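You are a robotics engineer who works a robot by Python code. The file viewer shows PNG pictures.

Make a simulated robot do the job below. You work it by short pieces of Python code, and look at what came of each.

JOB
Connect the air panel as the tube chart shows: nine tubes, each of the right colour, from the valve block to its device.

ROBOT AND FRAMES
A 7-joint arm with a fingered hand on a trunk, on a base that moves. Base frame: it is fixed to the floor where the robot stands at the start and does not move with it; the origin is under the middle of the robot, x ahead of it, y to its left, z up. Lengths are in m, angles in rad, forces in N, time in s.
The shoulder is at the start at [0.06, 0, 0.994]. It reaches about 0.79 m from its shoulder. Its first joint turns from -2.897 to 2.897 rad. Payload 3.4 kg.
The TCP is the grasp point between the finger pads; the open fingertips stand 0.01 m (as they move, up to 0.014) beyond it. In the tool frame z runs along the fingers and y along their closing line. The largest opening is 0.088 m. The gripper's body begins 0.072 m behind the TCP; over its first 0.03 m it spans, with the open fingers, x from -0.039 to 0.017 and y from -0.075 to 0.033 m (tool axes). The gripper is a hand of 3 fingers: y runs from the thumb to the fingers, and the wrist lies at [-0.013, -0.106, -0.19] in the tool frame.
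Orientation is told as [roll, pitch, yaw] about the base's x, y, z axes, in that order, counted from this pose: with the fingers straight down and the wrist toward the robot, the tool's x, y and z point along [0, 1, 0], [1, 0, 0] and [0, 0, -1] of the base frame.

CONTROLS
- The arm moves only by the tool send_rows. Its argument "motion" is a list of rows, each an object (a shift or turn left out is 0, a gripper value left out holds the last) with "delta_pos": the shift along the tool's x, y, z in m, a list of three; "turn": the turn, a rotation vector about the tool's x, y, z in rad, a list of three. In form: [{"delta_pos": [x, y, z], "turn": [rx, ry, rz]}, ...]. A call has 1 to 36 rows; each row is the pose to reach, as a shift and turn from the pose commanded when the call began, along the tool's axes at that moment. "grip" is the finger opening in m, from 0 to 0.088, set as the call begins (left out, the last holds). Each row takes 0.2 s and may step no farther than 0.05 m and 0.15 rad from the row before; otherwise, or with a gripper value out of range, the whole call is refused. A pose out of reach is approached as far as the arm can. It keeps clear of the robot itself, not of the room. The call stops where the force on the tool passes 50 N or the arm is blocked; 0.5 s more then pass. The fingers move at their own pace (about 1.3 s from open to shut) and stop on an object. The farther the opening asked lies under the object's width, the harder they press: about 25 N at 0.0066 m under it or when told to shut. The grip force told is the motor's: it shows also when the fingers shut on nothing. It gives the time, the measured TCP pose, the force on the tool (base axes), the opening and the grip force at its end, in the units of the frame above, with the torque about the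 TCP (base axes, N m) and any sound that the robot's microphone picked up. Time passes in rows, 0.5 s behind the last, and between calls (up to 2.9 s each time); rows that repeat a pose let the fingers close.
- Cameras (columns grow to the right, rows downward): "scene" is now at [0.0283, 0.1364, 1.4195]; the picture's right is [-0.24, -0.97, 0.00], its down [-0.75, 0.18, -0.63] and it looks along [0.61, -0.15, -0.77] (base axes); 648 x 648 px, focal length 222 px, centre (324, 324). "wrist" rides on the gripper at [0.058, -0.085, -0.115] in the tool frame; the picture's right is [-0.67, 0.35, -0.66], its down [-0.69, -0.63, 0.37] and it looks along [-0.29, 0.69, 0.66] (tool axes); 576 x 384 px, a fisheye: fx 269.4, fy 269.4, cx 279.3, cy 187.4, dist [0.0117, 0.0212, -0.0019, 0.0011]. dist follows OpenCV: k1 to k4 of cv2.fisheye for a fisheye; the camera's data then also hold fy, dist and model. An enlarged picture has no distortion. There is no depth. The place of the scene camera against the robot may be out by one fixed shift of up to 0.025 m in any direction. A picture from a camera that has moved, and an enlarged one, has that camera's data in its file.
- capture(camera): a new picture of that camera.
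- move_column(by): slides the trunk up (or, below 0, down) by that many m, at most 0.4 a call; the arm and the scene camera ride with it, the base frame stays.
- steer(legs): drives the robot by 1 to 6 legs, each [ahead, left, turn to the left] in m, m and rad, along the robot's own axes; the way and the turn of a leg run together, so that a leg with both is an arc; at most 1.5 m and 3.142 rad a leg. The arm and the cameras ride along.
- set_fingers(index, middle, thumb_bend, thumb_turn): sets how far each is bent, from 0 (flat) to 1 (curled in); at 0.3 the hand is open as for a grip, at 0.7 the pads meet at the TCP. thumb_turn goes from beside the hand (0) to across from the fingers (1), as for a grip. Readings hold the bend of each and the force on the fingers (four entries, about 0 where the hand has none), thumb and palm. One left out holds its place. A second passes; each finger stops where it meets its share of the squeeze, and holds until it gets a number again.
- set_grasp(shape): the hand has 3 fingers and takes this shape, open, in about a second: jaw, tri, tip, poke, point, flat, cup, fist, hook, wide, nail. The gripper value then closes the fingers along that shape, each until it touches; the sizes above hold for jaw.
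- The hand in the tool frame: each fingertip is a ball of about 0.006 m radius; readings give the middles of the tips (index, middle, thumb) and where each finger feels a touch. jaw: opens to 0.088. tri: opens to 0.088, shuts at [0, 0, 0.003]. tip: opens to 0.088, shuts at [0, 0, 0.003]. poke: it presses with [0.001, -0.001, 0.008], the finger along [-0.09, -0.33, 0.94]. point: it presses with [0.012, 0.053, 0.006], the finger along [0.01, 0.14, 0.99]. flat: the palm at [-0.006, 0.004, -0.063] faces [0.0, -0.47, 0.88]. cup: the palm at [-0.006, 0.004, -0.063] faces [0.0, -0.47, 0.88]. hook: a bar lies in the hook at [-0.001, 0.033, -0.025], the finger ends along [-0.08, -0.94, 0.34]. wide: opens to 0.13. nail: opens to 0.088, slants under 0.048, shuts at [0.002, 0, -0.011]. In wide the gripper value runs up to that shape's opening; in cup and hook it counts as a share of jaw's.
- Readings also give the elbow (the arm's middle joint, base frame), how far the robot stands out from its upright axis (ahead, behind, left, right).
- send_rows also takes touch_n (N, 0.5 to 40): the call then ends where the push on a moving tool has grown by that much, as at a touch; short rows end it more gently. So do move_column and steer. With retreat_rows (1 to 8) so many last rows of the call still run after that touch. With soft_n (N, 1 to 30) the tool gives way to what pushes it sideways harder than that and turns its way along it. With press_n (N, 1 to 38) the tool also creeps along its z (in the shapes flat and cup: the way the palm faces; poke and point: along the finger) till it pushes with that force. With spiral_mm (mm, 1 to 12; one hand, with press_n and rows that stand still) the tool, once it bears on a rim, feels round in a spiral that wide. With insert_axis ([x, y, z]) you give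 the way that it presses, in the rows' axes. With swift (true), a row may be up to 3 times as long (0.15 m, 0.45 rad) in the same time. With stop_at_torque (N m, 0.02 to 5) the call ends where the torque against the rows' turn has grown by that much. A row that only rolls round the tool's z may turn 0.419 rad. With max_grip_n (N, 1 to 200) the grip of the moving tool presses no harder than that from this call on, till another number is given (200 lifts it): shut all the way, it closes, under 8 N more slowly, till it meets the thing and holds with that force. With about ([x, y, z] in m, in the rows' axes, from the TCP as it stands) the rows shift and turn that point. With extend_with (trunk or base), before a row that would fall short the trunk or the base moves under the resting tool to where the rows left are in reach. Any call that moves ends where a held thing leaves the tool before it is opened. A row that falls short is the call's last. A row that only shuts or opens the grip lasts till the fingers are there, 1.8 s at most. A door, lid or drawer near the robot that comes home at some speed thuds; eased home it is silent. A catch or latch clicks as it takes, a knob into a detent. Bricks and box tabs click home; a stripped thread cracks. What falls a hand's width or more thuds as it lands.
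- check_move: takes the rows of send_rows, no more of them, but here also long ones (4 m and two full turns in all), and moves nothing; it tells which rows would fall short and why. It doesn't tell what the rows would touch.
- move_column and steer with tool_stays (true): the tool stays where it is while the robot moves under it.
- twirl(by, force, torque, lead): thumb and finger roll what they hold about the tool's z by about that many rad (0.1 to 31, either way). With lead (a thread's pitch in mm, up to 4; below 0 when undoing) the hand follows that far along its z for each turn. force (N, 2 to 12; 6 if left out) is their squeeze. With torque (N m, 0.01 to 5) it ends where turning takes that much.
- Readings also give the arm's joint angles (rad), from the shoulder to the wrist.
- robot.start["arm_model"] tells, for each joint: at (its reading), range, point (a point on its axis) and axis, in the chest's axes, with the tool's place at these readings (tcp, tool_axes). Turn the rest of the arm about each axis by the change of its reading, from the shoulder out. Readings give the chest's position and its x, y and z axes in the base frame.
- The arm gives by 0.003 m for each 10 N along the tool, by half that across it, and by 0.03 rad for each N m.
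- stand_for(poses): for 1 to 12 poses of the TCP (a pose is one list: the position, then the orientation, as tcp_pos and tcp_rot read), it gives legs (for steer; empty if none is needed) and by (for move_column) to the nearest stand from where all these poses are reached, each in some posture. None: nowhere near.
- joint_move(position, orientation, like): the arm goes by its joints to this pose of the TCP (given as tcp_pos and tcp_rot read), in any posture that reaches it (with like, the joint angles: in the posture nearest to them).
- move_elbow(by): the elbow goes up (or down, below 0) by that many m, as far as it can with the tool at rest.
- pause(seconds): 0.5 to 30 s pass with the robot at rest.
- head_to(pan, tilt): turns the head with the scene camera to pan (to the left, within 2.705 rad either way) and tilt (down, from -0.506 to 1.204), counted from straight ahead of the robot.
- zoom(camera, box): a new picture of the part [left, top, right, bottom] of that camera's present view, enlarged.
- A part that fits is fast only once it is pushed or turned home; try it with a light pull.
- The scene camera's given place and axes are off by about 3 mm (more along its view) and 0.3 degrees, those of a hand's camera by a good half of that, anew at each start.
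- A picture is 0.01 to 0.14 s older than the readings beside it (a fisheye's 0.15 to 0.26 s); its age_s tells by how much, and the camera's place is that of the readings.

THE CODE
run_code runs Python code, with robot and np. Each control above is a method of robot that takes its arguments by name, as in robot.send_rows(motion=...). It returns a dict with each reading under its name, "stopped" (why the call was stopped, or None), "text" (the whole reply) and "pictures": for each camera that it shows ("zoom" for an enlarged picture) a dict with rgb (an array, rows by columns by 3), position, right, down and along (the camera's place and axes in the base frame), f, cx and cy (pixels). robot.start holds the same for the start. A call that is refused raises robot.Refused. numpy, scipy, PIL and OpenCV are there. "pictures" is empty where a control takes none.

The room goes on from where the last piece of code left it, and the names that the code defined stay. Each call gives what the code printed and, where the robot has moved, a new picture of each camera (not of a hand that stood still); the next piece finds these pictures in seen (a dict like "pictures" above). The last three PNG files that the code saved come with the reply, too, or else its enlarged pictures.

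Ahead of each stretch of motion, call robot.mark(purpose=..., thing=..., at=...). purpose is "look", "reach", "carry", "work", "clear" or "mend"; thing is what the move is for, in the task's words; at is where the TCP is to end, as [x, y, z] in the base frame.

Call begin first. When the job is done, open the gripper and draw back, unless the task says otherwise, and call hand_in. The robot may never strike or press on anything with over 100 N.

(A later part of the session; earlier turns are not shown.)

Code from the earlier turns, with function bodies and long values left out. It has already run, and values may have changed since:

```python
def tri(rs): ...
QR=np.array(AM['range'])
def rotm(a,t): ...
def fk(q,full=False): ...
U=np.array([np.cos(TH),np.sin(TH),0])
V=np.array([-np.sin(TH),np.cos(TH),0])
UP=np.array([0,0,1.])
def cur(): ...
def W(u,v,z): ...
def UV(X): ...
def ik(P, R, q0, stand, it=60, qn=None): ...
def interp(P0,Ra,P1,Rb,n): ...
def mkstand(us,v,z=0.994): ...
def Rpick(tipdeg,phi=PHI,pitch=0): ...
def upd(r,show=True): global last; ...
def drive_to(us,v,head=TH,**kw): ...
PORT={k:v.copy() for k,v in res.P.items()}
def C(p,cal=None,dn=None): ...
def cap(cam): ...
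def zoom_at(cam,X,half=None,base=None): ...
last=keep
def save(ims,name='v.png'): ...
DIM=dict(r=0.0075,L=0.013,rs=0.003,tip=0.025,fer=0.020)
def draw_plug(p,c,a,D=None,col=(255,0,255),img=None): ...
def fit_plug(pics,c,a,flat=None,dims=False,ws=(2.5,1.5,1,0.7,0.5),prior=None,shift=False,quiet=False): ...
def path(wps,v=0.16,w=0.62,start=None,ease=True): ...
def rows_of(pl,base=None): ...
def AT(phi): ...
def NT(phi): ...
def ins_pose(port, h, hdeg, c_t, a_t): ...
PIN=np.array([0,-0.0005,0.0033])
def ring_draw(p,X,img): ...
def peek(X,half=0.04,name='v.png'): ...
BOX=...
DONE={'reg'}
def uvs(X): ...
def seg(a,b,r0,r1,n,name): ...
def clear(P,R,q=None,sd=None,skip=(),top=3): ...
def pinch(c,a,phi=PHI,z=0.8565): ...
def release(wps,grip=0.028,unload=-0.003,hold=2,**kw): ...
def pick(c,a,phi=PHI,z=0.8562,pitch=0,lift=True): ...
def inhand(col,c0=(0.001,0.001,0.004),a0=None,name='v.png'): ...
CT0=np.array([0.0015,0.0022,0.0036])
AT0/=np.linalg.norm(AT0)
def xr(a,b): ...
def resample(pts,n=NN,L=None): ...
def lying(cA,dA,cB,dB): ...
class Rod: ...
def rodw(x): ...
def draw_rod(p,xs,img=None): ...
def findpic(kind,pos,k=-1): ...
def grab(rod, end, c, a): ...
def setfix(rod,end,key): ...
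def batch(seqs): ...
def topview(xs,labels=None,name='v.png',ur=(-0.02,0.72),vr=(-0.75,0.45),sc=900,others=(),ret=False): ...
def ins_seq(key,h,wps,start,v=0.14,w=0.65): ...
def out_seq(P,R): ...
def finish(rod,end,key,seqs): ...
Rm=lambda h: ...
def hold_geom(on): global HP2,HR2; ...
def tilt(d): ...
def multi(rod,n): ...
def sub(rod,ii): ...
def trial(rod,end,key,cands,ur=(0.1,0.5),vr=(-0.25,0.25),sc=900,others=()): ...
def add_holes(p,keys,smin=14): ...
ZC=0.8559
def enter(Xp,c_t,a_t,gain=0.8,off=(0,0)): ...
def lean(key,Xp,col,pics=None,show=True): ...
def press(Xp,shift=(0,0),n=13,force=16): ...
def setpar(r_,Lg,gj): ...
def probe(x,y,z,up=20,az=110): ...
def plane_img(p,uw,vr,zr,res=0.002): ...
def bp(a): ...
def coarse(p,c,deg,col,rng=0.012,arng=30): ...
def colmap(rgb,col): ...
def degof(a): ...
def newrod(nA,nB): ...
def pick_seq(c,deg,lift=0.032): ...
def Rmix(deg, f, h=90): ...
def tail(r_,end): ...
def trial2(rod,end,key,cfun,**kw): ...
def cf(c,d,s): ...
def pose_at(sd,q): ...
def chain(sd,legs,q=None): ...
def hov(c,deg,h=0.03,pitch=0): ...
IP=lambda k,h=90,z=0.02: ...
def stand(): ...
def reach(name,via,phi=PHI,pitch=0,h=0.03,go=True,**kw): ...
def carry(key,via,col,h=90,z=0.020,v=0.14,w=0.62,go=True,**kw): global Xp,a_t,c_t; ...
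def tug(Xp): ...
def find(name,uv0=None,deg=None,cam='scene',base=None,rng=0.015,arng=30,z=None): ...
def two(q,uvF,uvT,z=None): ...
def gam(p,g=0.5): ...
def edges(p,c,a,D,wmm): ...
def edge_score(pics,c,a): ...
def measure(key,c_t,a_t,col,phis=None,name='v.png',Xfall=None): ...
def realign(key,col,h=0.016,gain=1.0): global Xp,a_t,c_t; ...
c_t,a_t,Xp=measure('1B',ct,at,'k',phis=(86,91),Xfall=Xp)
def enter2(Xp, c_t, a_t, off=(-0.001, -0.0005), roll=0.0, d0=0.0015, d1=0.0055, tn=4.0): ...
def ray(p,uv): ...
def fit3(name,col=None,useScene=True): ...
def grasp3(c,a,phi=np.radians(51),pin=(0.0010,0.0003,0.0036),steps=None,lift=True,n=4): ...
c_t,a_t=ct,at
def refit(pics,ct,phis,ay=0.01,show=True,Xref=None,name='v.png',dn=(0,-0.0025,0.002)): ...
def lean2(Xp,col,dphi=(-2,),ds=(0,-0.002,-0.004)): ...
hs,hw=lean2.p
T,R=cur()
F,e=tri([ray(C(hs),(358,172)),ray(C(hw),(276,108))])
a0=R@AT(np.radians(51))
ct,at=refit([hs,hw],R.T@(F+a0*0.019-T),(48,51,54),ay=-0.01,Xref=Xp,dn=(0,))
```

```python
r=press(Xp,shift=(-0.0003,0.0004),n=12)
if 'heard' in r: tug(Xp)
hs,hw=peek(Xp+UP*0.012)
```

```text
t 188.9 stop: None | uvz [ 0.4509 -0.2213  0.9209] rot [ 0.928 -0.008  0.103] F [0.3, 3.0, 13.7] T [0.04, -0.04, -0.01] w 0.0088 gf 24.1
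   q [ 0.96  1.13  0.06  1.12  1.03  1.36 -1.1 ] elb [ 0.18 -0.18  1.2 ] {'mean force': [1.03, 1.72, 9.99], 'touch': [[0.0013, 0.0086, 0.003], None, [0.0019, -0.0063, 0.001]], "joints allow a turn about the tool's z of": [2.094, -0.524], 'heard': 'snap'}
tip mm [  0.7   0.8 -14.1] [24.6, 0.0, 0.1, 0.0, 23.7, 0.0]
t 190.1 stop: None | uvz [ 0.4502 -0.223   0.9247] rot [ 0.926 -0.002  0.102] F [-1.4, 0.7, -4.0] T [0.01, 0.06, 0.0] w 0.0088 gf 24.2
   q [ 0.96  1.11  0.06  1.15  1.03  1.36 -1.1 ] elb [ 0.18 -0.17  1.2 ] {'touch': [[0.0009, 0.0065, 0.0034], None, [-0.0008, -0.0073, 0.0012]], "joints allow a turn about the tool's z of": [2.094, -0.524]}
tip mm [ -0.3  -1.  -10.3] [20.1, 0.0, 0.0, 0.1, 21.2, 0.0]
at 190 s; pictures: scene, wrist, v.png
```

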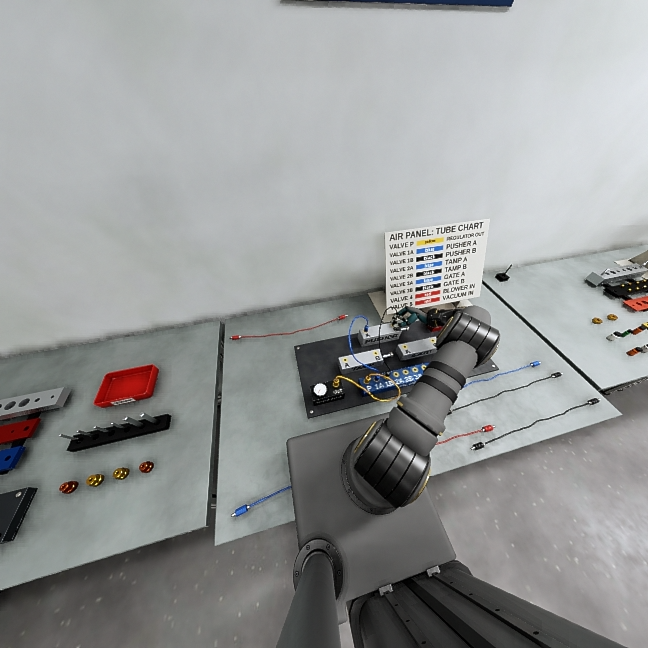

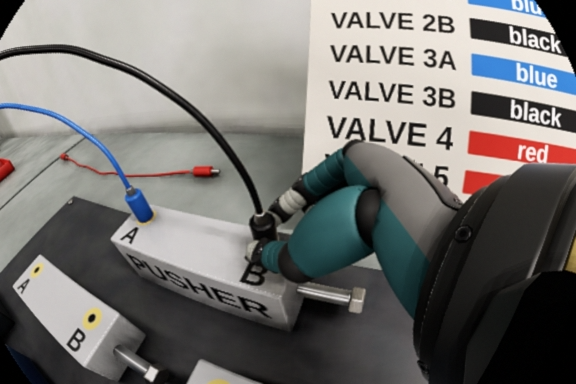

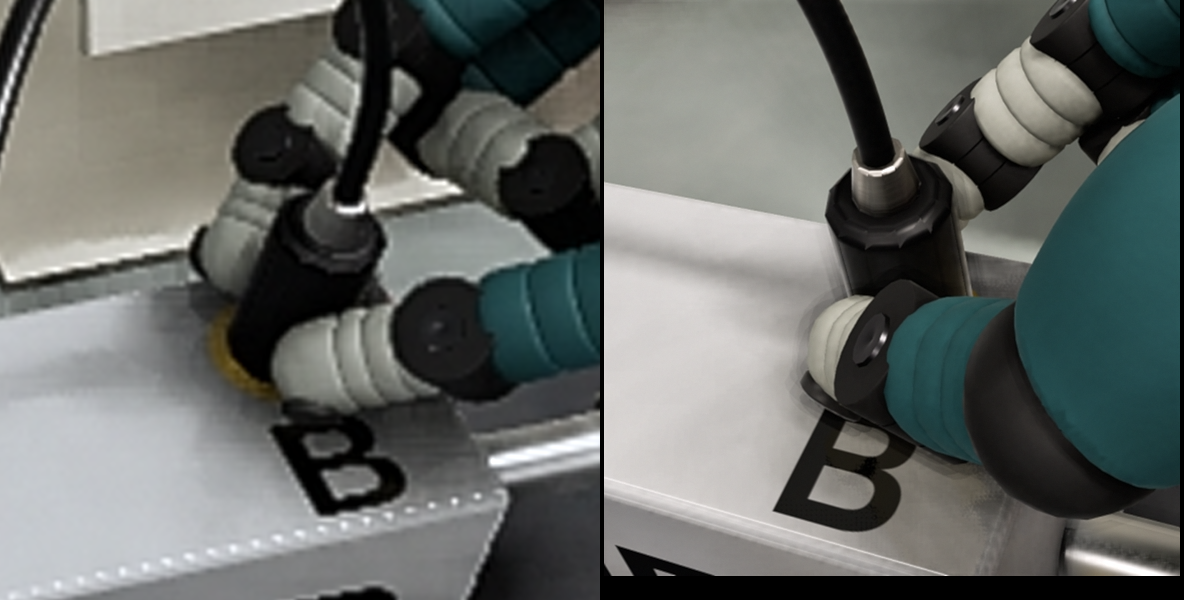

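```python
DONE.add('pB')
r=release(None,grip=0.026,unload=-0.002)
bs=cap('scene'); bw=cap('wrist'); X=W(0.36,-0.08,0.95)
zs=zoom_at('scene',X,70,bs); save([gam(zs,0.75),bw])
```

```text
t 191.8 stop: None | uvz [ 0.451  -0.2529  0.9566] rot [ 0.926 -0.002  0.104] F [0.3, 0.5, -0.2] T [-0.03, -0.01, -0.02] w 0.0249 gf 0.1
   q [ 0.99  1.14  0.04  0.98  1.    1.46 -0.99] elb [ 0.18 -0.18  1.19] {"joints allow a turn about the tool's z of": [1.92, -0.349]}
at 192 s; pictures: scene, wrist, v.png
```

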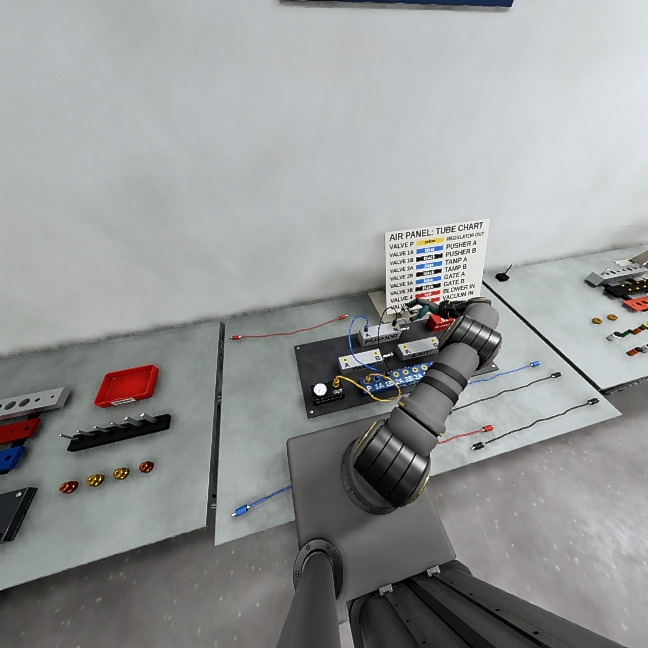

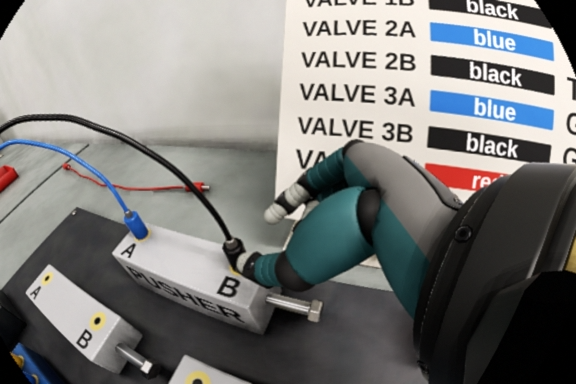

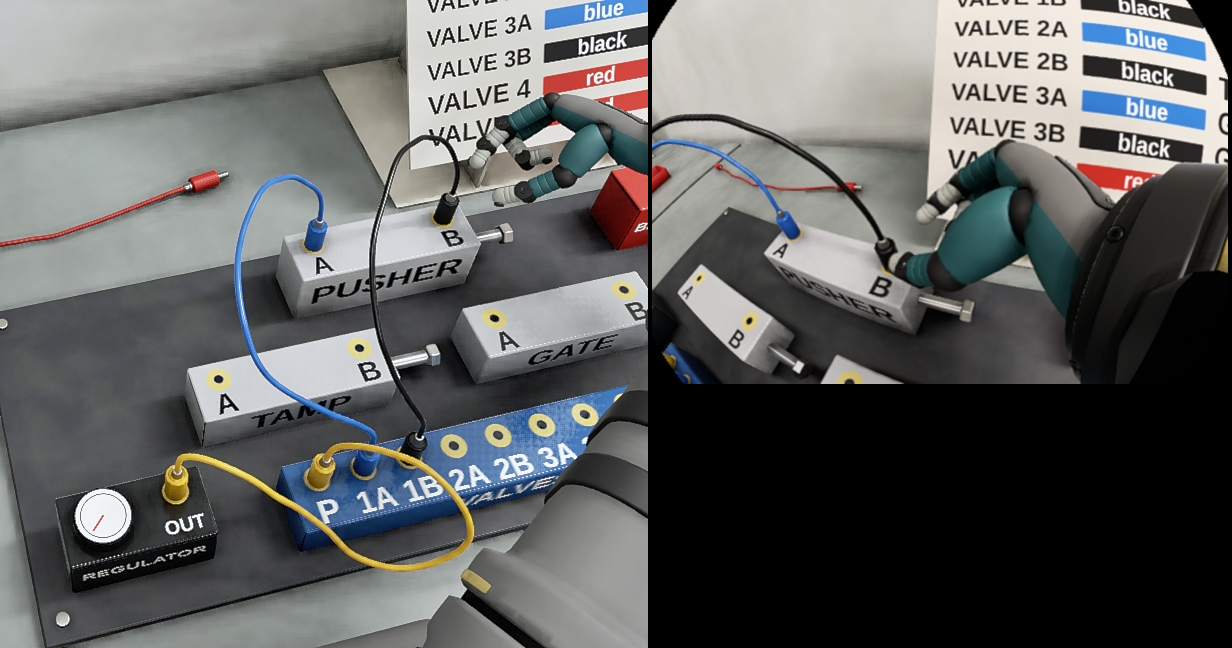

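```python
V1=zs; V1w=bw
print(QR.T, BOX)
def bestik(P,R,sd,n=14,seed=0):
    rng=np.random.default_rng(seed); out=[]
    for i in range(n):
        q=QR[:,0]+(QR[:,1]-QR[:,0])*rng.uniform(0.25,0.75,7); q[0]=rng.uniform(-1,1); q[1]=rng.uniform(0.2,1.2); q[2]=rng.uniform(-1,1); q[3]=rng.uniform(1,2.2); q[6]=rng.uniform(-2.8,2.8)
        for k in range(6): q,e=ik(P,R,q,sd)
        if e<0.001: out.append((round(float(np.minimum(q-QR[:,0],QR[:,1]-q).min()),2),np.round(q,2),[(k,round(d*1000)) for k,d in clear(P,R,q,sd)]))
    out.sort(key=lambda t:-t[0]); return out
for us,v,z in [(-0.185,0.12,0.994),(-0.185,0.12,1.116),(-0.10,0.05,1.116)]:
    sd=mkstand(us,v,z); print('stand',us,v,z)
    for h in (270,300,330,240):
        P,R=ins_pose(PORT['tA'],-0.012,h,CT0,AT0); o=bestik(P,R,sd,8); print('  tA h',h,o[:1], [x[1][6] for x in o])
    for dg in (100,120):
        R=Rpick(dg); P=W(0.1,0.22,ZC)-R@PIN; o=bestik(P,R,sd,8); print('  pick',dg,o[:1],[x[1][6] for x in o])
```

```text
[[-2.8623 -1.4661 -2.5656  0.0349 -2.8623 -2.0071 -3.002 ]
 [ 2.8623  2.0595  2.5656  2.5656  2.8623  2.0071  3.002 ]] {'valve': (0.241, 0.289, -0.344, -0.031, 0.8895), 'tamp': (0.334, 0.378, -0.139, 0.012, 0.8954), 'push': (0.419, 0.466, -0.244, -0.09, 0.9106), 'gate': (0.331, 0.377, -0.358, -0.206, 0.8955), 'blow': (0.422, 0.47, -0.461, -0.38, 0.9104), 'vac': (0.247, 0.295, -0.491, -0.409, 0.8924), 'regul': (0.251, 0.299, 0.025, 0.127, 0.9006), 'gauge': (0.252, 0.29, 0.082, 0.12, 0.916), 'rodT': (0.345, 0.365, -0.185, -0.139, 0.884), 'rodG': (0.345, 0.365, -0.407, -0.358, 0.884), 'rodP': (0.432, 0.452, -0.29, -0.244, 0.894), 'plate': (0.22, 0.49, -0.535, 0.16, 0.855), 'table': (0, 0.69, -2, 2, 0.8485), 'cbase': (0.51, 0.7, -0.65, -0.226, 0.853)}
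stand -0.185 0.12 0.994
  tA h 270 [] []
  tA h 300 [(0.3, array([-0.51,  1.64, -1.8 ,  0.72,  0.7 ,  1.62,  2.7 ]), [('palm-plugreg', 2), ('mid-plugreg', 10), ('index-tamp', 12)])] [np.float64(2.7), np.float64(0.1), np.float64(2.94), np.float64(2.96), np.float64(3.0)]
  tA h 330 [(0.78, array([ 0.1 ,  0.71,  0.28,  1.55,  1.7 , -1.23,  0.22]), [('palm-plugreg', -12), ('index-tamp', 12), ('thumb-plugreg', 14)])] [np.float64(0.22), np.float64(2.12), np.float64(0.08), np.float64(2.89), np.float64(-2.93), np.float64(-0.06), np.float64(2.98), np.float64(3.0)]
  tA h 240 [] []
  pick 100 [(0.37, array([-0.23,  0.51, -0.21,  1.82,  0.46,  1.64,  2.59]), [('cam-gauge', 16), ('cam-regul', 21), ('cam-plate', 47)])] [np.float64(2.59), np.float64(2.54), np.float64(-2.49), np.float64(2.21), np.float64(-2.96), np.float64(-2.97), np.float64(-0.4), np.float64(2.97)]
  pick 120 [(0.28, array([-0.32,  0.58, -0.21,  1.69,  0.28,  1.73,  2.42]), [('cam-regul', 18), ('cam-gauge', 18), ('cam-plate', 47)])] [np.float64(2.42), np.float64(2.35), np.float64(2.89), np.float64(2.01), np.float64(-2.81), np.float64(-2.97), np.float64(-2.97), np.float64(-0.12)]
stand -0.185 0.12 1.116
  tA h 270 [] []
  tA h 300 [(0.31, array([-0.04,  1.48,  0.29,  0.53,  1.86, -1.7 ,  0.21]), [('palm-plugreg', 2), ('mid-plugreg', 10), ('index-tamp', 12)])] [np.float64(0.21), np.float64(2.93), np.float64(-2.94), np.float64(-2.95), np.float64(2.98), np.float64(2.98), np.float64(-2.99), np.float64(3.0)]
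  tA h 330 [(0.78, array([ 0.12,  1.02,  0.3 ,  1.48,  1.52, -1.23,  0.46]), [('palm-plugreg', -12), ('index-tamp', 12), ('thumb-plugreg', 14)])] [np.float64(0.46), np.float64(0.28), np.float64(-2.73), np.float64(2.9), np.float64(-0.1), np.float64(2.92), np.float64(-0.23), np.float64(3.0)]
  tA h 240 [] []
  pick 100 [(0.55, array([-0.22,  0.84, -0.21,  1.77,  0.53,  1.4 ,  2.45]), [('cam-gauge', 16), ('cam-regul', 21), ('cam-plate', 47)])] [np.float64(2.45), np.float64(2.46), np.float64(-2.68), np.float64(2.13), np.float64(-2.96), np.float64(-0.53), np.float64(2.97), np.float64(-2.97)]
  pick 120 [(0.52, array([-0.31,  0.9 , -0.19,  1.64,  0.33,  1.49,  2.34]), [('cam-regul', 18), ('cam-gauge', 18), ('cam-plate', 47)])] [np.float64(2.34), np.float64(2.31), np.float64(1.98), np.float64(2.86), np.float64(-2.9), np.float64(-2.98), np.float64(-2.97), np.float64(-0.3)]
stand -0.1 0.05 1.116
  tA h 270 [] []
  tA h 300 [(0.42, array([-0.27,  1.09,  0.03,  1.27, -0.92,  1.55, -2.58]), [('palm-plugreg', 2), ('mid-plugreg', 10), ('index-tamp', 12)])] [np.float64(-2.58), np.float64(0.64), np.float64(2.8), np.float64(-2.96), np.float64(2.96), np.float64(-2.45), np.float64(3.0), np.float64(3.0)]
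  tA h 330 [(0.67, array([ 0.  ,  0.86,  0.35,  1.84,  1.6 , -1.34,  0.71]), [('palm-plugreg', -12), ('index-tamp', 12), ('thumb-plugreg', 14)])] [np.float64(0.71), np.float64(0.5), np.float64(-2.46), np.float64(2.93), np.float64(2.95), np.float64(0.5), np.float64(0.48), np.float64(3.0)]
  tA h 240 [] []
  pick 100 [(0.46, array([-0.53,  0.69, -0.26,  2.1 ,  0.75,  1.23,  2.44]), [('cam-gauge', 16), ('cam-regul', 21), ('cam-plate', 47)])] [np.float64(2.44), np.float64(2.52), np.float64(2.16), np.float64(-2.46), np.float64(-2.94), np.float64(-0.37), np.float64(-2.96), np.float64(2.98)]
  pick 120 [(0.61, array([-0.67,  0.77, -0.32,  1.95,  0.58,  1.35,  2.35]), [('cam-regul', 18), ('cam-gauge', 18), ('cam-plate', 47)])] [np.float64(2.35), np.float64(2.46), np.float64(2.04), np.float64(-2.66), np.float64(-2.95), np.float64(-2.96), np.float64(2.99), np.float64(-0.06)]
at 192 s; pictures: none, as the robot has not moved
```

```python
def pk(uv,deg,phi=np.radians(52),h=0.0):
    R=Rpick(deg,phi); return (W(uv[0],uv[1],ZC)-R@PIN+UP*h,R)
def ip(key,z,h=90): return ins_pose(PORT[key],z,h,CT0,AT0)
for us,v,z in [(-0.185,0.03,0.994),(-0.185,0.03,1.06),(-0.22,0.03,0.994),(-0.185,0.12,0.994),(-0.22,0.12,0.994)]:
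    sd=mkstand(us,v,z); print('stand',us,v,z)
    q=np.array(last['joint angles'])
    chain(sd,[('b1R',[(W(.15,-.13,.96),Rmix(-82,.35)),pk((.122,-.08),-80,h=0.03),pk((.122,-.08),-80)]),
      ('2A',[pk((.122,-.08),-80,h=0.04),(W(.21,-.17,.97),Rmix(-80,.55)),ip('2A',0.02),ip('2A',-0.012)]),
      ('b1L',[(W(.26,-.18,.97),Rmix(-90,1)),(W(.17,-.02,1.08),Rmix(-30,.5)),(W(.12,.15,1.0),Rmix(50,.1)),pk((.09,.18),108,h=0.03),pk((.09,.18),108)]),
      ('tA',[pk((.09,.18),108,h=0.04),(W(.2,.2,1.0),Rmix(40,.1)),(W(.35,.1,1.06),Rmix(-50,.5)),(W(.364,.01,1.01),Rmix(-90,1)),ip('tA',0.02),ip('tA',-0.012)])],q)
```

```text
stand -0.185 0.03 0.994
b1R      sim rows 17 err 0.0461 margin 0.00 maxdq 0.47 q [ 0.76 -0.15  0.65  2.57  1.14 -0.28 -1.7 ] [('index-valve', -29), ('mid-valve', -25), ('palm-valve', -22), ('index-plate', 27), ('index-plug1B', 88)]
2A       sim rows 19 err 0.0406 margin 0.00 maxdq 0.44 q [-1.61 -1.47 -1.55  1.41  2.52 -1.04 -3.  ] [('index-valve', 13), ('thumb-valve', 13), ('mid-valve', 15), ('index-plug1B', 44), ('thumb-plug1B', 46)]
b1L      sim rows 37 err 0.3145 margin 0.00 maxdq 3.09 q [ 0.71  1.02  1.23  1.77 -0.23  1.57 -3.  ] [('cam-gauge', 11), ('cam-regul', 14), ('index-plug1B', 33), ('index-valve', 34), ('thumb-plug1B', 35)]
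tA       sim rows 39 err 0.0001 margin 0.00 maxdq 0.70 q [-0.28  1.31 -1.33  1.36  2.3   1.74 -0.65] [('cam-gauge', 12), ('index-tamp', 12), ('thumb-tamp', 13), ('mid-tamp', 14), ('cam-regul', 17)]
stand -0.185 0.03 1.06
b1R      sim rows 17 err 0.0485 margin 0.00 maxdq 0.62 q [-0.55  0.28 -0.63  2.57  0.53 -0.52 -0.95] [('index-valve', 17), ('mid-valve', 21), ('index-plate', 51), ('index-plug1B', 94), ('index-plugP', 105)]
2A       sim rows 19 err 0.0485 margin 0.00 maxdq 0.42 q [ 0.54  1.04 -0.38  1.26  1.43  1.48 -1.05] [('index-valve', 13), ('thumb-valve', 13), ('mid-valve', 15), ('index-plug1B', 39), ('index-plate', 40)]
b1L      sim rows 37 err 0.0001 margin 0.00 maxdq 0.52 q [ 0.67  1.19  1.15  1.76 -0.39  1.48 -3.  ] [('cam-gauge', 11), ('cam-regul', 14), ('index-valve', 18), ('thumb-valve', 18), ('mid-valve', 20)]
tA       sim rows 39 err 0.0001 margin 0.00 maxdq 0.56 q [-0.2   1.31 -1.09  1.34  2.2   1.61 -0.82] [('cam-gauge', 12), ('index-tamp', 12), ('thumb-tamp', 13), ('mid-tamp', 14), ('cam-regul', 17)]
stand -0.22 0.03 0.994
b1R      sim rows 17 err 0.0123 margin 0.00 maxdq 0.40 q [ 1.56 -0.31  1.44  2.57  0.44 -0.21 -0.86] [('index-plate', -5), ('mid-table', -3), ('mid-plate', -3), ('index-valve', 6), ('mid-valve', 11)]
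2A       sim rows 19 err 0.0046 margin 0.00 maxdq 0.32 q [ 0.84  0.97  0.19  1.09  0.98  1.3  -0.75] [('index-valve', 13), ('thumb-valve', 13), ('mid-valve', 15), ('index-plug1B', 43), ('thumb-plug1B', 46)]
b1L      sim rows 37 err 0.0001 margin 0.03 maxdq 0.15 q [ 0.64  1.13  1.24  1.59 -0.31  1.67 -2.97] [('cam-gauge', 11), ('cam-regul', 14), ('index-valve', 18), ('thumb-valve', 18), ('mid-valve', 20)]
tA       sim rows 39 err 0.0003 margin 0.03 maxdq 0.21 q [ 0.45  0.93  0.08  1.12  1.18  1.06 -0.66] [('cam-gauge', 12), ('index-tamp', 12), ('thumb-tamp', 13), ('mid-tamp', 14), ('cam-regul', 17)]
stand -0.185 0.12 0.994
b1R      sim rows 17 err 0.0176 margin 0.00 maxdq 0.71 q [-0.91 -0.36 -1.41  2.57  0.71 -0.37 -1.86] [('index-valve', -29), ('mid-valve', -25), ('palm-valve', -22), ('index-plate', 31), ('index-plug1B', 52)]
2A       sim rows 19 err 0.0748 margin 0.00 maxdq 0.59 q [-1.68 -1.47 -1.49  1.09  2.48 -1.24 -3.  ] [('index-valve', 13), ('thumb-valve', 13), ('mid-valve', 15), ('index-plug1B', 43), ('thumb-plug1B', 46)]
b1L      sim rows 37 err 0.4267 margin 0.00 maxdq 0.22 q [-2.86 -1.47  0.38  2.57  2.86 -2.01 -3.  ] [('cam-gauge', 11), ('cam-regul', 14), ('index-plug1B', 31), ('thumb-plug1B', 35), ('cam-plate', 40)]
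tA       sim rows 48 err 0.4091 margin 0.00 maxdq 3.65 q [ 0.04  1.64 -1.73  1.02  2.8   1.9  -0.42] [('index-tamp', 12), ('thumb-tamp', 13), ('mid-tamp', 14), ('cam-gauge', 31), ('wrist-plug1B', 38)]
stand -0.22 0.12 0.994
b1R      sim rows 17 err 0.0001 margin 0.05 maxdq 0.84 q [-1.28 -0.18 -1.73  2.51  0.47 -0.34 -1.46] [('index-plate', -4), ('mid-table', -2), ('mid-plate', -2), ('index-valve', 7), ('mid-valve', 11)]
2A       sim rows 19 err 0.0113 margin 0.05 maxdq 0.83 q [ 0.87  1.46  0.18  0.18  0.91  1.61 -0.47] [('index-valve', 13), ('thumb-valve', 13), ('mid-valve', 15), ('index-plug1B', 43), ('thumb-plug1B', 46)]
b1L      sim rows 37 err 0.0281 margin 0.00 maxdq 0.40 q [ 0.9   1.28  1.4   1.63 -0.52  1.84 -2.98] [('cam-gauge', 11), ('cam-regul', 14), ('thumb-valve', 18), ('index-valve', 18), ('mid-valve', 20)]
tA       sim rows 39 err 0.0113 margin 0.03 maxdq 0.25 q [ 0.67  1.2   0.32  0.67  0.83  1.22 -0.48] [('cam-gauge', 12), ('index-tamp', 12), ('thumb-tamp', 13), ('mid-tamp', 14), ('cam-regul', 17)]
at 192 s; pictures: none, as the robot has not moved
```

```python
for us,v,z in [(-0.19,-0.12,1.116),(-0.19,-0.2,1.116),(-0.16,-0.2,1.116),(-0.22,-0.16,1.116)]:
    sd=mkstand(us,v,z); print('stand',us,v,z)
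    q=np.array(last['joint angles']); print(UV(pose_at(sd,q)[0]))
    chain(sd,[('b1R',[(W(.15,-.2,.97),Rmix(-82,.4)),pk((.122,-.08),-80,h=0.03),pk((.122,-.08),-80)]),
      ('2A',[pk((.122,-.08),-80,h=0.04),(W(.21,-.17,.97),Rmix(-80,.55)),ip('2A',0.02),ip('2A',-0.012)]),
      ('b1L',[(W(.26,-.18,.97),Rmix(-90,1)),(W(.17,-.02,1.08),Rmix(-30,.5)),(W(.12,.15,1.0),Rmix(50,.1)),pk((.09,.18),108,h=0.03),pk((.09,.18),108)]),
      ('tA',[pk((.09,.18),108,h=0.04),(W(.2,.2,1.0),Rmix(40,.1)),(W(.35,.1,1.06),Rmix(-50,.5)),(W(.364,.01,1.01),Rmix(-90,1)),ip('tA',0.02),ip('tA',-0.012)])],q)
print(robot.start['arm_model'].keys() if hasattr(robot.start['arm_model'],'keys') else '')
```

```text
stand -0.19 -0.12 1.116
[ 0.2223 -0.4003  0.959 ]
b1R      sim rows 17 err 0.0223 margin 0.00 maxdq 0.69 q [ 1.31 -1.18  2.08  2.5   2.63  0.11 -1.87] [('index-plate', 64), ('index-vac', 68), ('mid-vac', 71), ('index-valve', 79), ('mid-valve', 86)]
2A       sim rows 19 err 0.0125 margin 0.00 maxdq 0.43 q [ 2.83 -1.36  2.09  1.71  2.26  1.75 -1.1 ] [('index-valve', 13), ('thumb-valve', 13), ('mid-valve', 15), ('index-plug1B', 43), ('thumb-plug1B', 46)]
b1L      sim rows 37 err 0.1052 margin 0.00 maxdq 0.84 q [ 2.43 -1.47  2.57  0.47  1.18  2.01 -3.  ] [('cam-gauge', 11), ('cam-regul', 14), ('index-valve', 18), ('thumb-valve', 18), ('mid-valve', 20)]
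tA       sim rows 40 err 0.1001 margin 0.00 maxdq 0.57 q [ 2.83 -1.09  2.56  1.51  2.07  1.14 -1.05] [('index-tamp', 12), ('thumb-tamp', 13), ('mid-tamp', 14), ('cam-gauge', 23), ('wrist-plug1B', 38)]
stand -0.19 -0.2 1.116
[ 0.2223 -0.4803  0.959 ]
b1R      sim rows 19 err 0.0034 margin 0.00 maxdq 0.56 q [ 1.1  -1.36  2.    2.3   0.99  0.32 -0.06] [('index-plate', 64), ('index-vac', 67), ('mid-vac', 73), ('index-valve', 79), ('thumb-vac', 79)]
2A       sim rows 19 err 0.0001 margin 0.07 maxdq 0.32 q [ 2.73 -1.11  2.3   1.87  2.16  1.5  -1.21] [('index-valve', 13), ('thumb-valve', 13), ('mid-valve', 15), ('index-plug1B', 43), ('thumb-plug1B', 46)]
b1L      sim rows 37 err 0.0647 margin 0.00 maxdq 0.51 q [ 2.32 -1.47  2.57  0.48  1.25  1.88 -3.  ] [('cam-gauge', 11), ('cam-regul', 14), ('index-valve', 18), ('thumb-valve', 18), ('mid-valve', 20)]
tA       sim rows 39 err 0.0520 margin 0.00 maxdq 0.36 q [ 2.65 -1.08  2.56  1.52  2.18  1.02 -1.03] [('index-tamp', 12), ('thumb-tamp', 13), ('mid-tamp', 14), ('cam-gauge', 21), ('cam-regul', 35)]
stand -0.16 -0.2 1.116
[ 0.2523 -0.4803  0.959 ]
b1R      sim rows 19 err 0.0310 margin 0.00 maxdq 0.77 q [ 1.01 -1.29  2.03  2.38  0.79  0.3   0.17] [('index-plate', 64), ('index-vac', 67), ('thumb-vac', 67), ('mid-vac', 72), ('index-valve', 79)]
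2A       sim rows 19 err 0.0089 margin 0.00 maxdq 1.59 q [-0.18  0.89 -0.57  2.    1.97  1.33 -1.4 ] [('index-valve', 13), ('thumb-valve', 13), ('mid-valve', 15), ('index-plug1B', 43), ('thumb-plug1B', 46)]
b1L      sim rows 37 err 0.0000 margin 0.01 maxdq 0.25 q [-0.2   1.27  0.79  1.26  0.01  1.26 -2.99] [('cam-gauge', 11), ('cam-regul', 14), ('index-valve', 18), ('thumb-valve', 18), ('mid-valve', 20)]
tA       sim rows 39 err 0.0001 margin 0.01 maxdq 0.39 q [-0.62  1.06 -0.69  1.69  2.28  1.11 -1.07] [('cam-gauge', 12), ('index-tamp', 12), ('thumb-tamp', 13), ('mid-tamp', 14), ('cam-regul', 17)]
stand -0.22 -0.16 1.116
[ 0.1923 -0.4403  0.959 ]
b1R      sim rows 17 err 0.0001 margin 0.06 maxdq 0.27 q [-0.12  0.69  0.52  2.32  1.22 -1.1  -1.29] [('index-plate', 64), ('index-vac', 76), ('mid-vac', 78), ('index-valve', 79), ('mid-valve', 86)]
2A       sim rows 19 err 0.0001 margin 0.08 maxdq 0.80 q [ 1.34  1.82  1.43  1.66  2.16 -0.59 -2.92] [('index-valve', 13), ('thumb-valve', 13), ('mid-valve', 15), ('index-plug1B', 43), ('thumb-plug1B', 46)]
b1L      sim rows 37 err 0.2100 margin 0.00 maxdq 1.59 q [-0.05  1.46  1.02  1.06 -0.31  1.46 -2.93] [('cam-gauge', 11), ('cam-regul', 14), ('index-valve', 18), ('thumb-valve', 18), ('mid-valve', 20)]
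tA       sim rows 39 err 0.0000 margin 0.08 maxdq 0.14 q [ 0.41  1.15  0.56  1.34  1.25  0.47 -1.03] [('cam-gauge', 12), ('index-tamp', 12), ('thumb-tamp', 13), ('mid-tamp', 14), ('cam-regul', 17)]
dict_keys(['at', 'range', 'point', 'axis', 'slides', 'tcp', 'tool_axes'])
at 192 s; pictures: none, as the robot has not moved
```

```python
def xf(sd,pl):
    s0=stand(); Rr=rotm(UP,s0[2]-sd[2]); o=np.array([sd[0],sd[1],sd[3]]); o0=np.array([s0[0],s0[1],s0[3]])
    return [(o0+Rr@(P-o),Rr@R) for P,R in pl]
def chk_at(sd,wps,full=False):
    w=xf(sd,wps); pl=path(w); 
    if len(pl)>36: pl=[pl[int(i)] for i in np.linspace(0,len(pl)-1,36)]
    r=robot.check_move(motion=rows_of(pl)); 
    if full: print({k:v for k,v in r.items() if k!='pictures'})
    return r['text'].split('\n')[0]
wA=[(W(.15,-.2,.97),Rmix(-82,.4)),pk((.122,-.08),-80,h=0.03),pk((.122,-.08),-80),pk((.122,-.08),-80,h=0.04),(W(.21,-.17,.97),Rmix(-80,.55)),ip('2A',0.02),ip('2A',-0.012)]
print(chk_at(mkstand(-0.26,-0.1,1.116),wA,True))
q=np.array([0,0.5,0,0.035,0,0,0]); pts=fk(q,True)[2]; print(pts, np.linalg.norm(pts[5]-pts[1]))
```

```text
{'stopped': None, 'text': 'every row is in reach\nfingertips at the last pose, as now bent (base frame): [[0.998, 0.083, 0.902], [0.981, 0.04, 0.92], [0.959, 0.077, 0.904]]', 'every row is in reach': '', 'fingertips at the last pose, as now bent (base frame)': [[0.998, 0.083, 0.902], [0.981, 0.04, 0.92], [0.959, 0.077, 0.904]]}
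every row is in reach
[[ 0.0606 -0.0002 -0.1532]
 [ 0.0607 -0.0002  0.0003]
 [ 0.0982 -0.0002  0.0689]
 [ 0.2158 -0.0002  0.2123]
 [ 0.2371 -0.0002  0.3153]
 [ 0.3449 -0.0003  0.4969]
 [ 0.3806 -0.0003  0.5571]] 0.5721431407725405
at 192 s; pictures: scene, wrist
```

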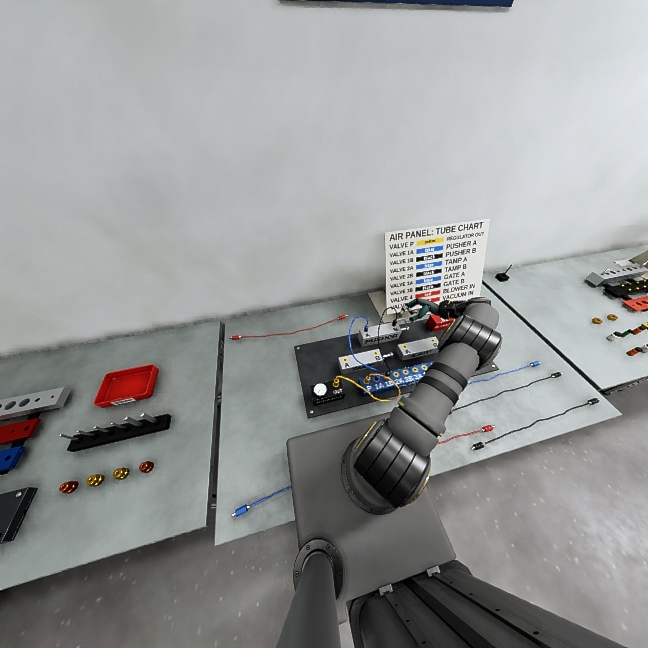

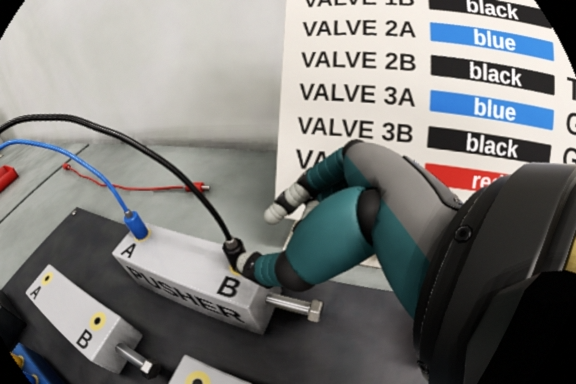

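```python
def trace(sd,wps,q):
    pl=path(wps,start=pose_at(sd,q)); qs=[]; em=0; prev=pose_at(sd,q)
    for P,R in pl:
        for a,b in interp(prev[0],prev[1],P,R,2): q,e=ik(a,b,q,sd)
        prev=(P,R); qs.append(q); em=max(em,e)
    qs=np.array(qs); return qs,em
def rate(sd,wps,q):
    qs,em=trace(sd,wps,q); m=np.minimum(qs-QR[:,0],QR[:,1]-qs).min()
    return 'err %.3f marg %.2f dq %.2f q6 %.2f..%.2f q4 %.2f..%.2f'%(em,m,np.abs(np.diff(qs,axis=0)).max(),qs[:,5].min(),qs[:,5].max(),qs[:,3].min(),qs[:,3].max()),qs[-1]
wB=[(W(.26,-.18,.97),Rmix(-90,1)),(W(.17,-.02,1.08),Rmix(-30,.5)),(W(.12,.15,1.0),Rmix(50,.1)),pk((.09,.18),108,h=0.03),pk((.09,.18),108),pk((.09,.18),108,h=0.04),(W(.2,.2,1.0),Rmix(40,.1)),(W(.35,.1,1.06),Rmix(-50,.5)),(W(.364,.01,1.01),Rmix(-90,1)),ip('tA',0.02),ip('tA',-0.012)]
q0=np.array(last['joint angles'])
for z in (0.994,1.116):
  for us in (-0.24,-0.28):
    for v in (0.03,-0.06,-0.15):
        sd=mkstand(us,v,z); s1,q=rate(sd,wA,q0); s2,q=rate(sd,wB,q); print(z,us,v,'|',s1,'|',s2)
```

```text
0.994 -0.24 0.03 | err 0.000 marg 0.03 dq 0.61 q6 -0.16..1.45 q4 0.94..2.53 | err 0.015 marg 0.03 dq 0.27 q6 1.10..1.76 q4 0.15..1.67
0.994 -0.24 -0.06 | err 0.000 marg 0.07 dq 0.38 q6 0.03..1.44 q4 1.02..2.50 | err 0.017 marg 0.04 dq 0.29 q6 0.73..1.69 q4 0.07..1.63
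0.994 -0.24 -0.15 | err 0.000 marg 0.22 dq 0.33 q6 0.27..1.44 q4 1.02..2.35 | err 0.057 marg 0.00 dq 0.28 q6 0.84..1.70 q4 0.03..1.62
0.994 -0.28 0.03 | err 0.000 marg 0.19 dq 1.12 q6 0.19..1.45 q4 0.46..2.37 | err 0.049 marg 0.00 dq 0.25 q6 1.17..1.89 q4 0.03..1.47
0.994 -0.28 -0.06 | err 0.000 marg 0.22 dq 0.64 q6 0.33..1.44 q4 1.01..2.34 | err 0.045 marg 0.00 dq 0.42 q6 1.08..1.83 q4 0.03..1.42
0.994 -0.28 -0.15 | err 0.000 marg 0.36 dq 0.47 q6 0.44..1.44 q4 1.02..2.20 | err 0.056 marg 0.00 dq 0.42 q6 0.78..1.92 q4 0.03..1.40
1.116 -0.24 0.03 | err 0.051 marg 0.00 dq 1.31 q6 -1.47..1.44 q4 1.00..2.51 | err 0.478 marg 0.00 dq 3.37 q6 -2.01..1.76 q4 0.79..2.57
1.116 -0.24 -0.06 | err 0.011 marg 0.00 dq 1.47 q6 -1.07..1.44 q4 1.02..2.50 | err 0.248 marg 0.00 dq 2.44 q6 -1.99..1.54 q4 0.77..2.22
1.116 -0.24 -0.15 | err 0.000 marg 0.13 dq 0.95 q6 -0.67..1.43 q4 1.04..2.43 | err 0.000 marg 0.02 dq 0.23 q6 0.87..1.54 q4 0.46..1.77
1.116 -0.28 0.03 | err 0.067 marg 0.00 dq 0.77 q6 -1.39..1.45 q4 0.96..2.36 | err 0.303 marg 0.00 dq 1.82 q6 -2.01..1.81 q4 0.16..2.36
1.116 -0.28 -0.06 | err 0.000 marg 0.23 dq 0.27 q6 -0.83..1.44 q4 1.02..2.34 | err 0.016 marg 0.03 dq 0.25 q6 0.87..1.72 q4 0.12..1.62
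1.116 -0.28 -0.15 | err 0.000 marg 0.31 dq 0.74 q6 -0.01..1.43 q4 1.03..2.26 | err 0.028 marg 0.00 dq 0.37 q6 0.80..1.84 q4 0.03..1.57
at 192 s; pictures: none, as the robot has not moved
```

```python
wB=[(W(.26,-.18,.97),Rmix(-90,1)),(W(.17,-.04,1.06),Rmix(-30,.5)),(W(.10,.13,0.98),Rmix(60,.1)),pk((.09,.18),108,h=0.03),pk((.09,.18),108),pk((.09,.18),108,h=0.04),(W(.17,.17,0.99),Rmix(40,.1)),(W(.33,.08,1.05),Rmix(-60,.6)),(W(.364,.005,1.0),Rmix(-90,1)),ip('tA',0.02),ip('tA',-0.012)]
for z in (0.90,0.95):
  for us in (-0.21,-0.24):
    for v in (-0.06,-0.11,-0.16):
        sd=mkstand(us,v,z); s0=(sd[0],sd[1],sd[2],1.116); P,R=pose_at(s0,q0); q=q0
        for zz in np.linspace(1.116,z,8): q,e=ik(P,R,q,(sd[0],sd[1],sd[2],zz))
        s1,q=rate(sd,wA,q); s2,q=rate(sd,wB,q); print(z,us,v,'%.3f|'%e,s1,'|',s2)
```

```text
0.9 -0.21 -0.06 0.000| err 0.000 marg 0.09 dq 0.18 q6 0.39..1.70 q4 0.77..2.48 | err 0.006 marg 0.06 dq 0.24 q6 0.88..1.80 q4 0.24..1.58
0.9 -0.21 -0.11 0.000| err 0.000 marg 0.16 dq 0.21 q6 0.49..1.70 q4 0.79..2.41 | err 0.066 marg 0.00 dq 0.26 q6 1.10..1.77 q4 0.03..1.60
0.9 -0.21 -0.16 0.000| err 0.000 marg 0.25 dq 0.22 q6 0.57..1.70 q4 0.80..2.32 | err 0.070 marg 0.00 dq 0.21 q6 0.98..1.76 q4 0.03..1.72
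0.9 -0.24 -0.06 0.000| err 0.000 marg 0.19 dq 0.21 q6 0.36..1.70 q4 0.76..2.38 | err 0.038 marg 0.00 dq 0.29 q6 1.21..1.88 q4 0.03..1.43
0.9 -0.24 -0.11 0.000| err 0.000 marg 0.25 dq 0.21 q6 0.46..1.70 q4 0.78..2.31 | err 0.044 marg 0.00 dq 0.28 q6 1.08..1.86 q4 0.03..1.45
0.9 -0.24 -0.16 0.000| err 0.000 marg 0.31 dq 0.21 q6 0.55..1.70 q4 0.79..2.23 | err 0.048 marg 0.00 dq 0.29 q6 0.95..1.89 q4 0.03..1.57
0.95 -0.21 -0.06 0.000| err 0.000 marg 0.00 dq 0.23 q6 0.22..1.62 q4 0.92..2.56 | err 0.000 marg 0.05 dq 0.15 q6 0.87..1.68 q4 0.76..1.72
0.95 -0.21 -0.11 0.000| err 0.000 marg 0.08 dq 0.22 q6 0.34..1.62 q4 0.94..2.49 | err 0.000 marg 0.09 dq 0.13 q6 0.73..1.66 q4 0.69..1.67
0.95 -0.21 -0.16 0.000| err 0.000 marg 0.18 dq 0.21 q6 0.44..1.62 q4 0.95..2.39 | err 0.000 marg 0.15 dq 0.14 q6 0.58..1.66 q4 0.53..1.77
0.95 -0.24 -0.06 0.000| err 0.000 marg 0.11 dq 0.29 q6 0.19..1.62 q4 0.92..2.46 | err 0.005 marg 0.06 dq 0.27 q6 0.85..1.76 q4 0.24..1.58
0.95 -0.24 -0.11 0.000| err 0.000 marg 0.18 dq 0.26 q6 0.31..1.62 q4 0.93..2.39 | err 0.051 marg 0.00 dq 0.26 q6 1.02..1.75 q4 0.03..1.53
0.95 -0.24 -0.16 0.000| err 0.000 marg 0.27 dq 0.26 q6 0.41..1.62 q4 0.94..2.29 | err 0.054 marg 0.00 dq 0.20 q6 0.87..1.78 q4 0.03..1.62
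at 192 s; pictures: none, as the robot has not moved
```

```python
THING='blue tube'
robot.mark(purpose='reach',thing=THING,at=[float(x) for x in W(0.122,-0.080,0.859)])
r=drive_to(-0.21,-0.14)
V2=zoom_at('scene',W(0.36,-0.08,0.95),54,cap('scene'))
if not r['stopped']:
    r=upd(robot.move_column(by=float(0.95-last['chest position'][2]),tool_stays=True)); print(last['chest position'])
bs=cap('scene'); V3=zoom_at('scene',W(0.36,-0.08,0.95),60,bs); save([gam(V2,0.75),gam(V3,0.75)],'a.png')
ims=[find('b1R',(0.122,-0.080),-80,base=bs),find('b1L',(0.049,0.350),99.6,base=bs)]; save(ims,'b.png')
```

```text
t 194.1 stop: None | uvz [ 0.2069 -0.4155  0.9578] rot [ 0.926 -0.004  0.113] F [0.5, 0.7, 0.0] T [0.04, -0.01, 0.01] w 0.0249 gf 0.0
   q [ 0.99  1.14  0.04  0.98  1.    1.46 -0.99] elb [-0.07 -0.34  1.2 ] 
base [0.1575, -0.1244, 0.123] [-0.2675 -0.1402  1.1155]
t 197.2 stop: None | uvz [ 0.207  -0.4152  0.9581] rot [ 0.926 -0.002  0.113] F [1.5, -0.2, 0.4] T [0.0, 0.0, 0.0] w 0.0249 gf 0.1
   q [ 0.99  0.88  0.05  0.89  1.01  1.64 -0.69] elb [-0.08 -0.32  1.09] 
[0.1593, -0.1225, 0.9501]
b1R 0.94 fit c [ 0.1234 -0.0793  0.8559] a [ 0.1721 -0.9851  0.    ] deg -80.1 n [[('b', 105), ('s', 35), ('f', 10)]] cost 3.7  
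b1L 0.90 fit c [0.0501 0.3508 0.8559] a [-0.1643  0.9864 -0.    ] deg 99.5 n [[('b', 129), ('s', 36), ('f', 11)]] cost 5.1
at 197 s; pictures: scene, wrist, a.png, b.png
```

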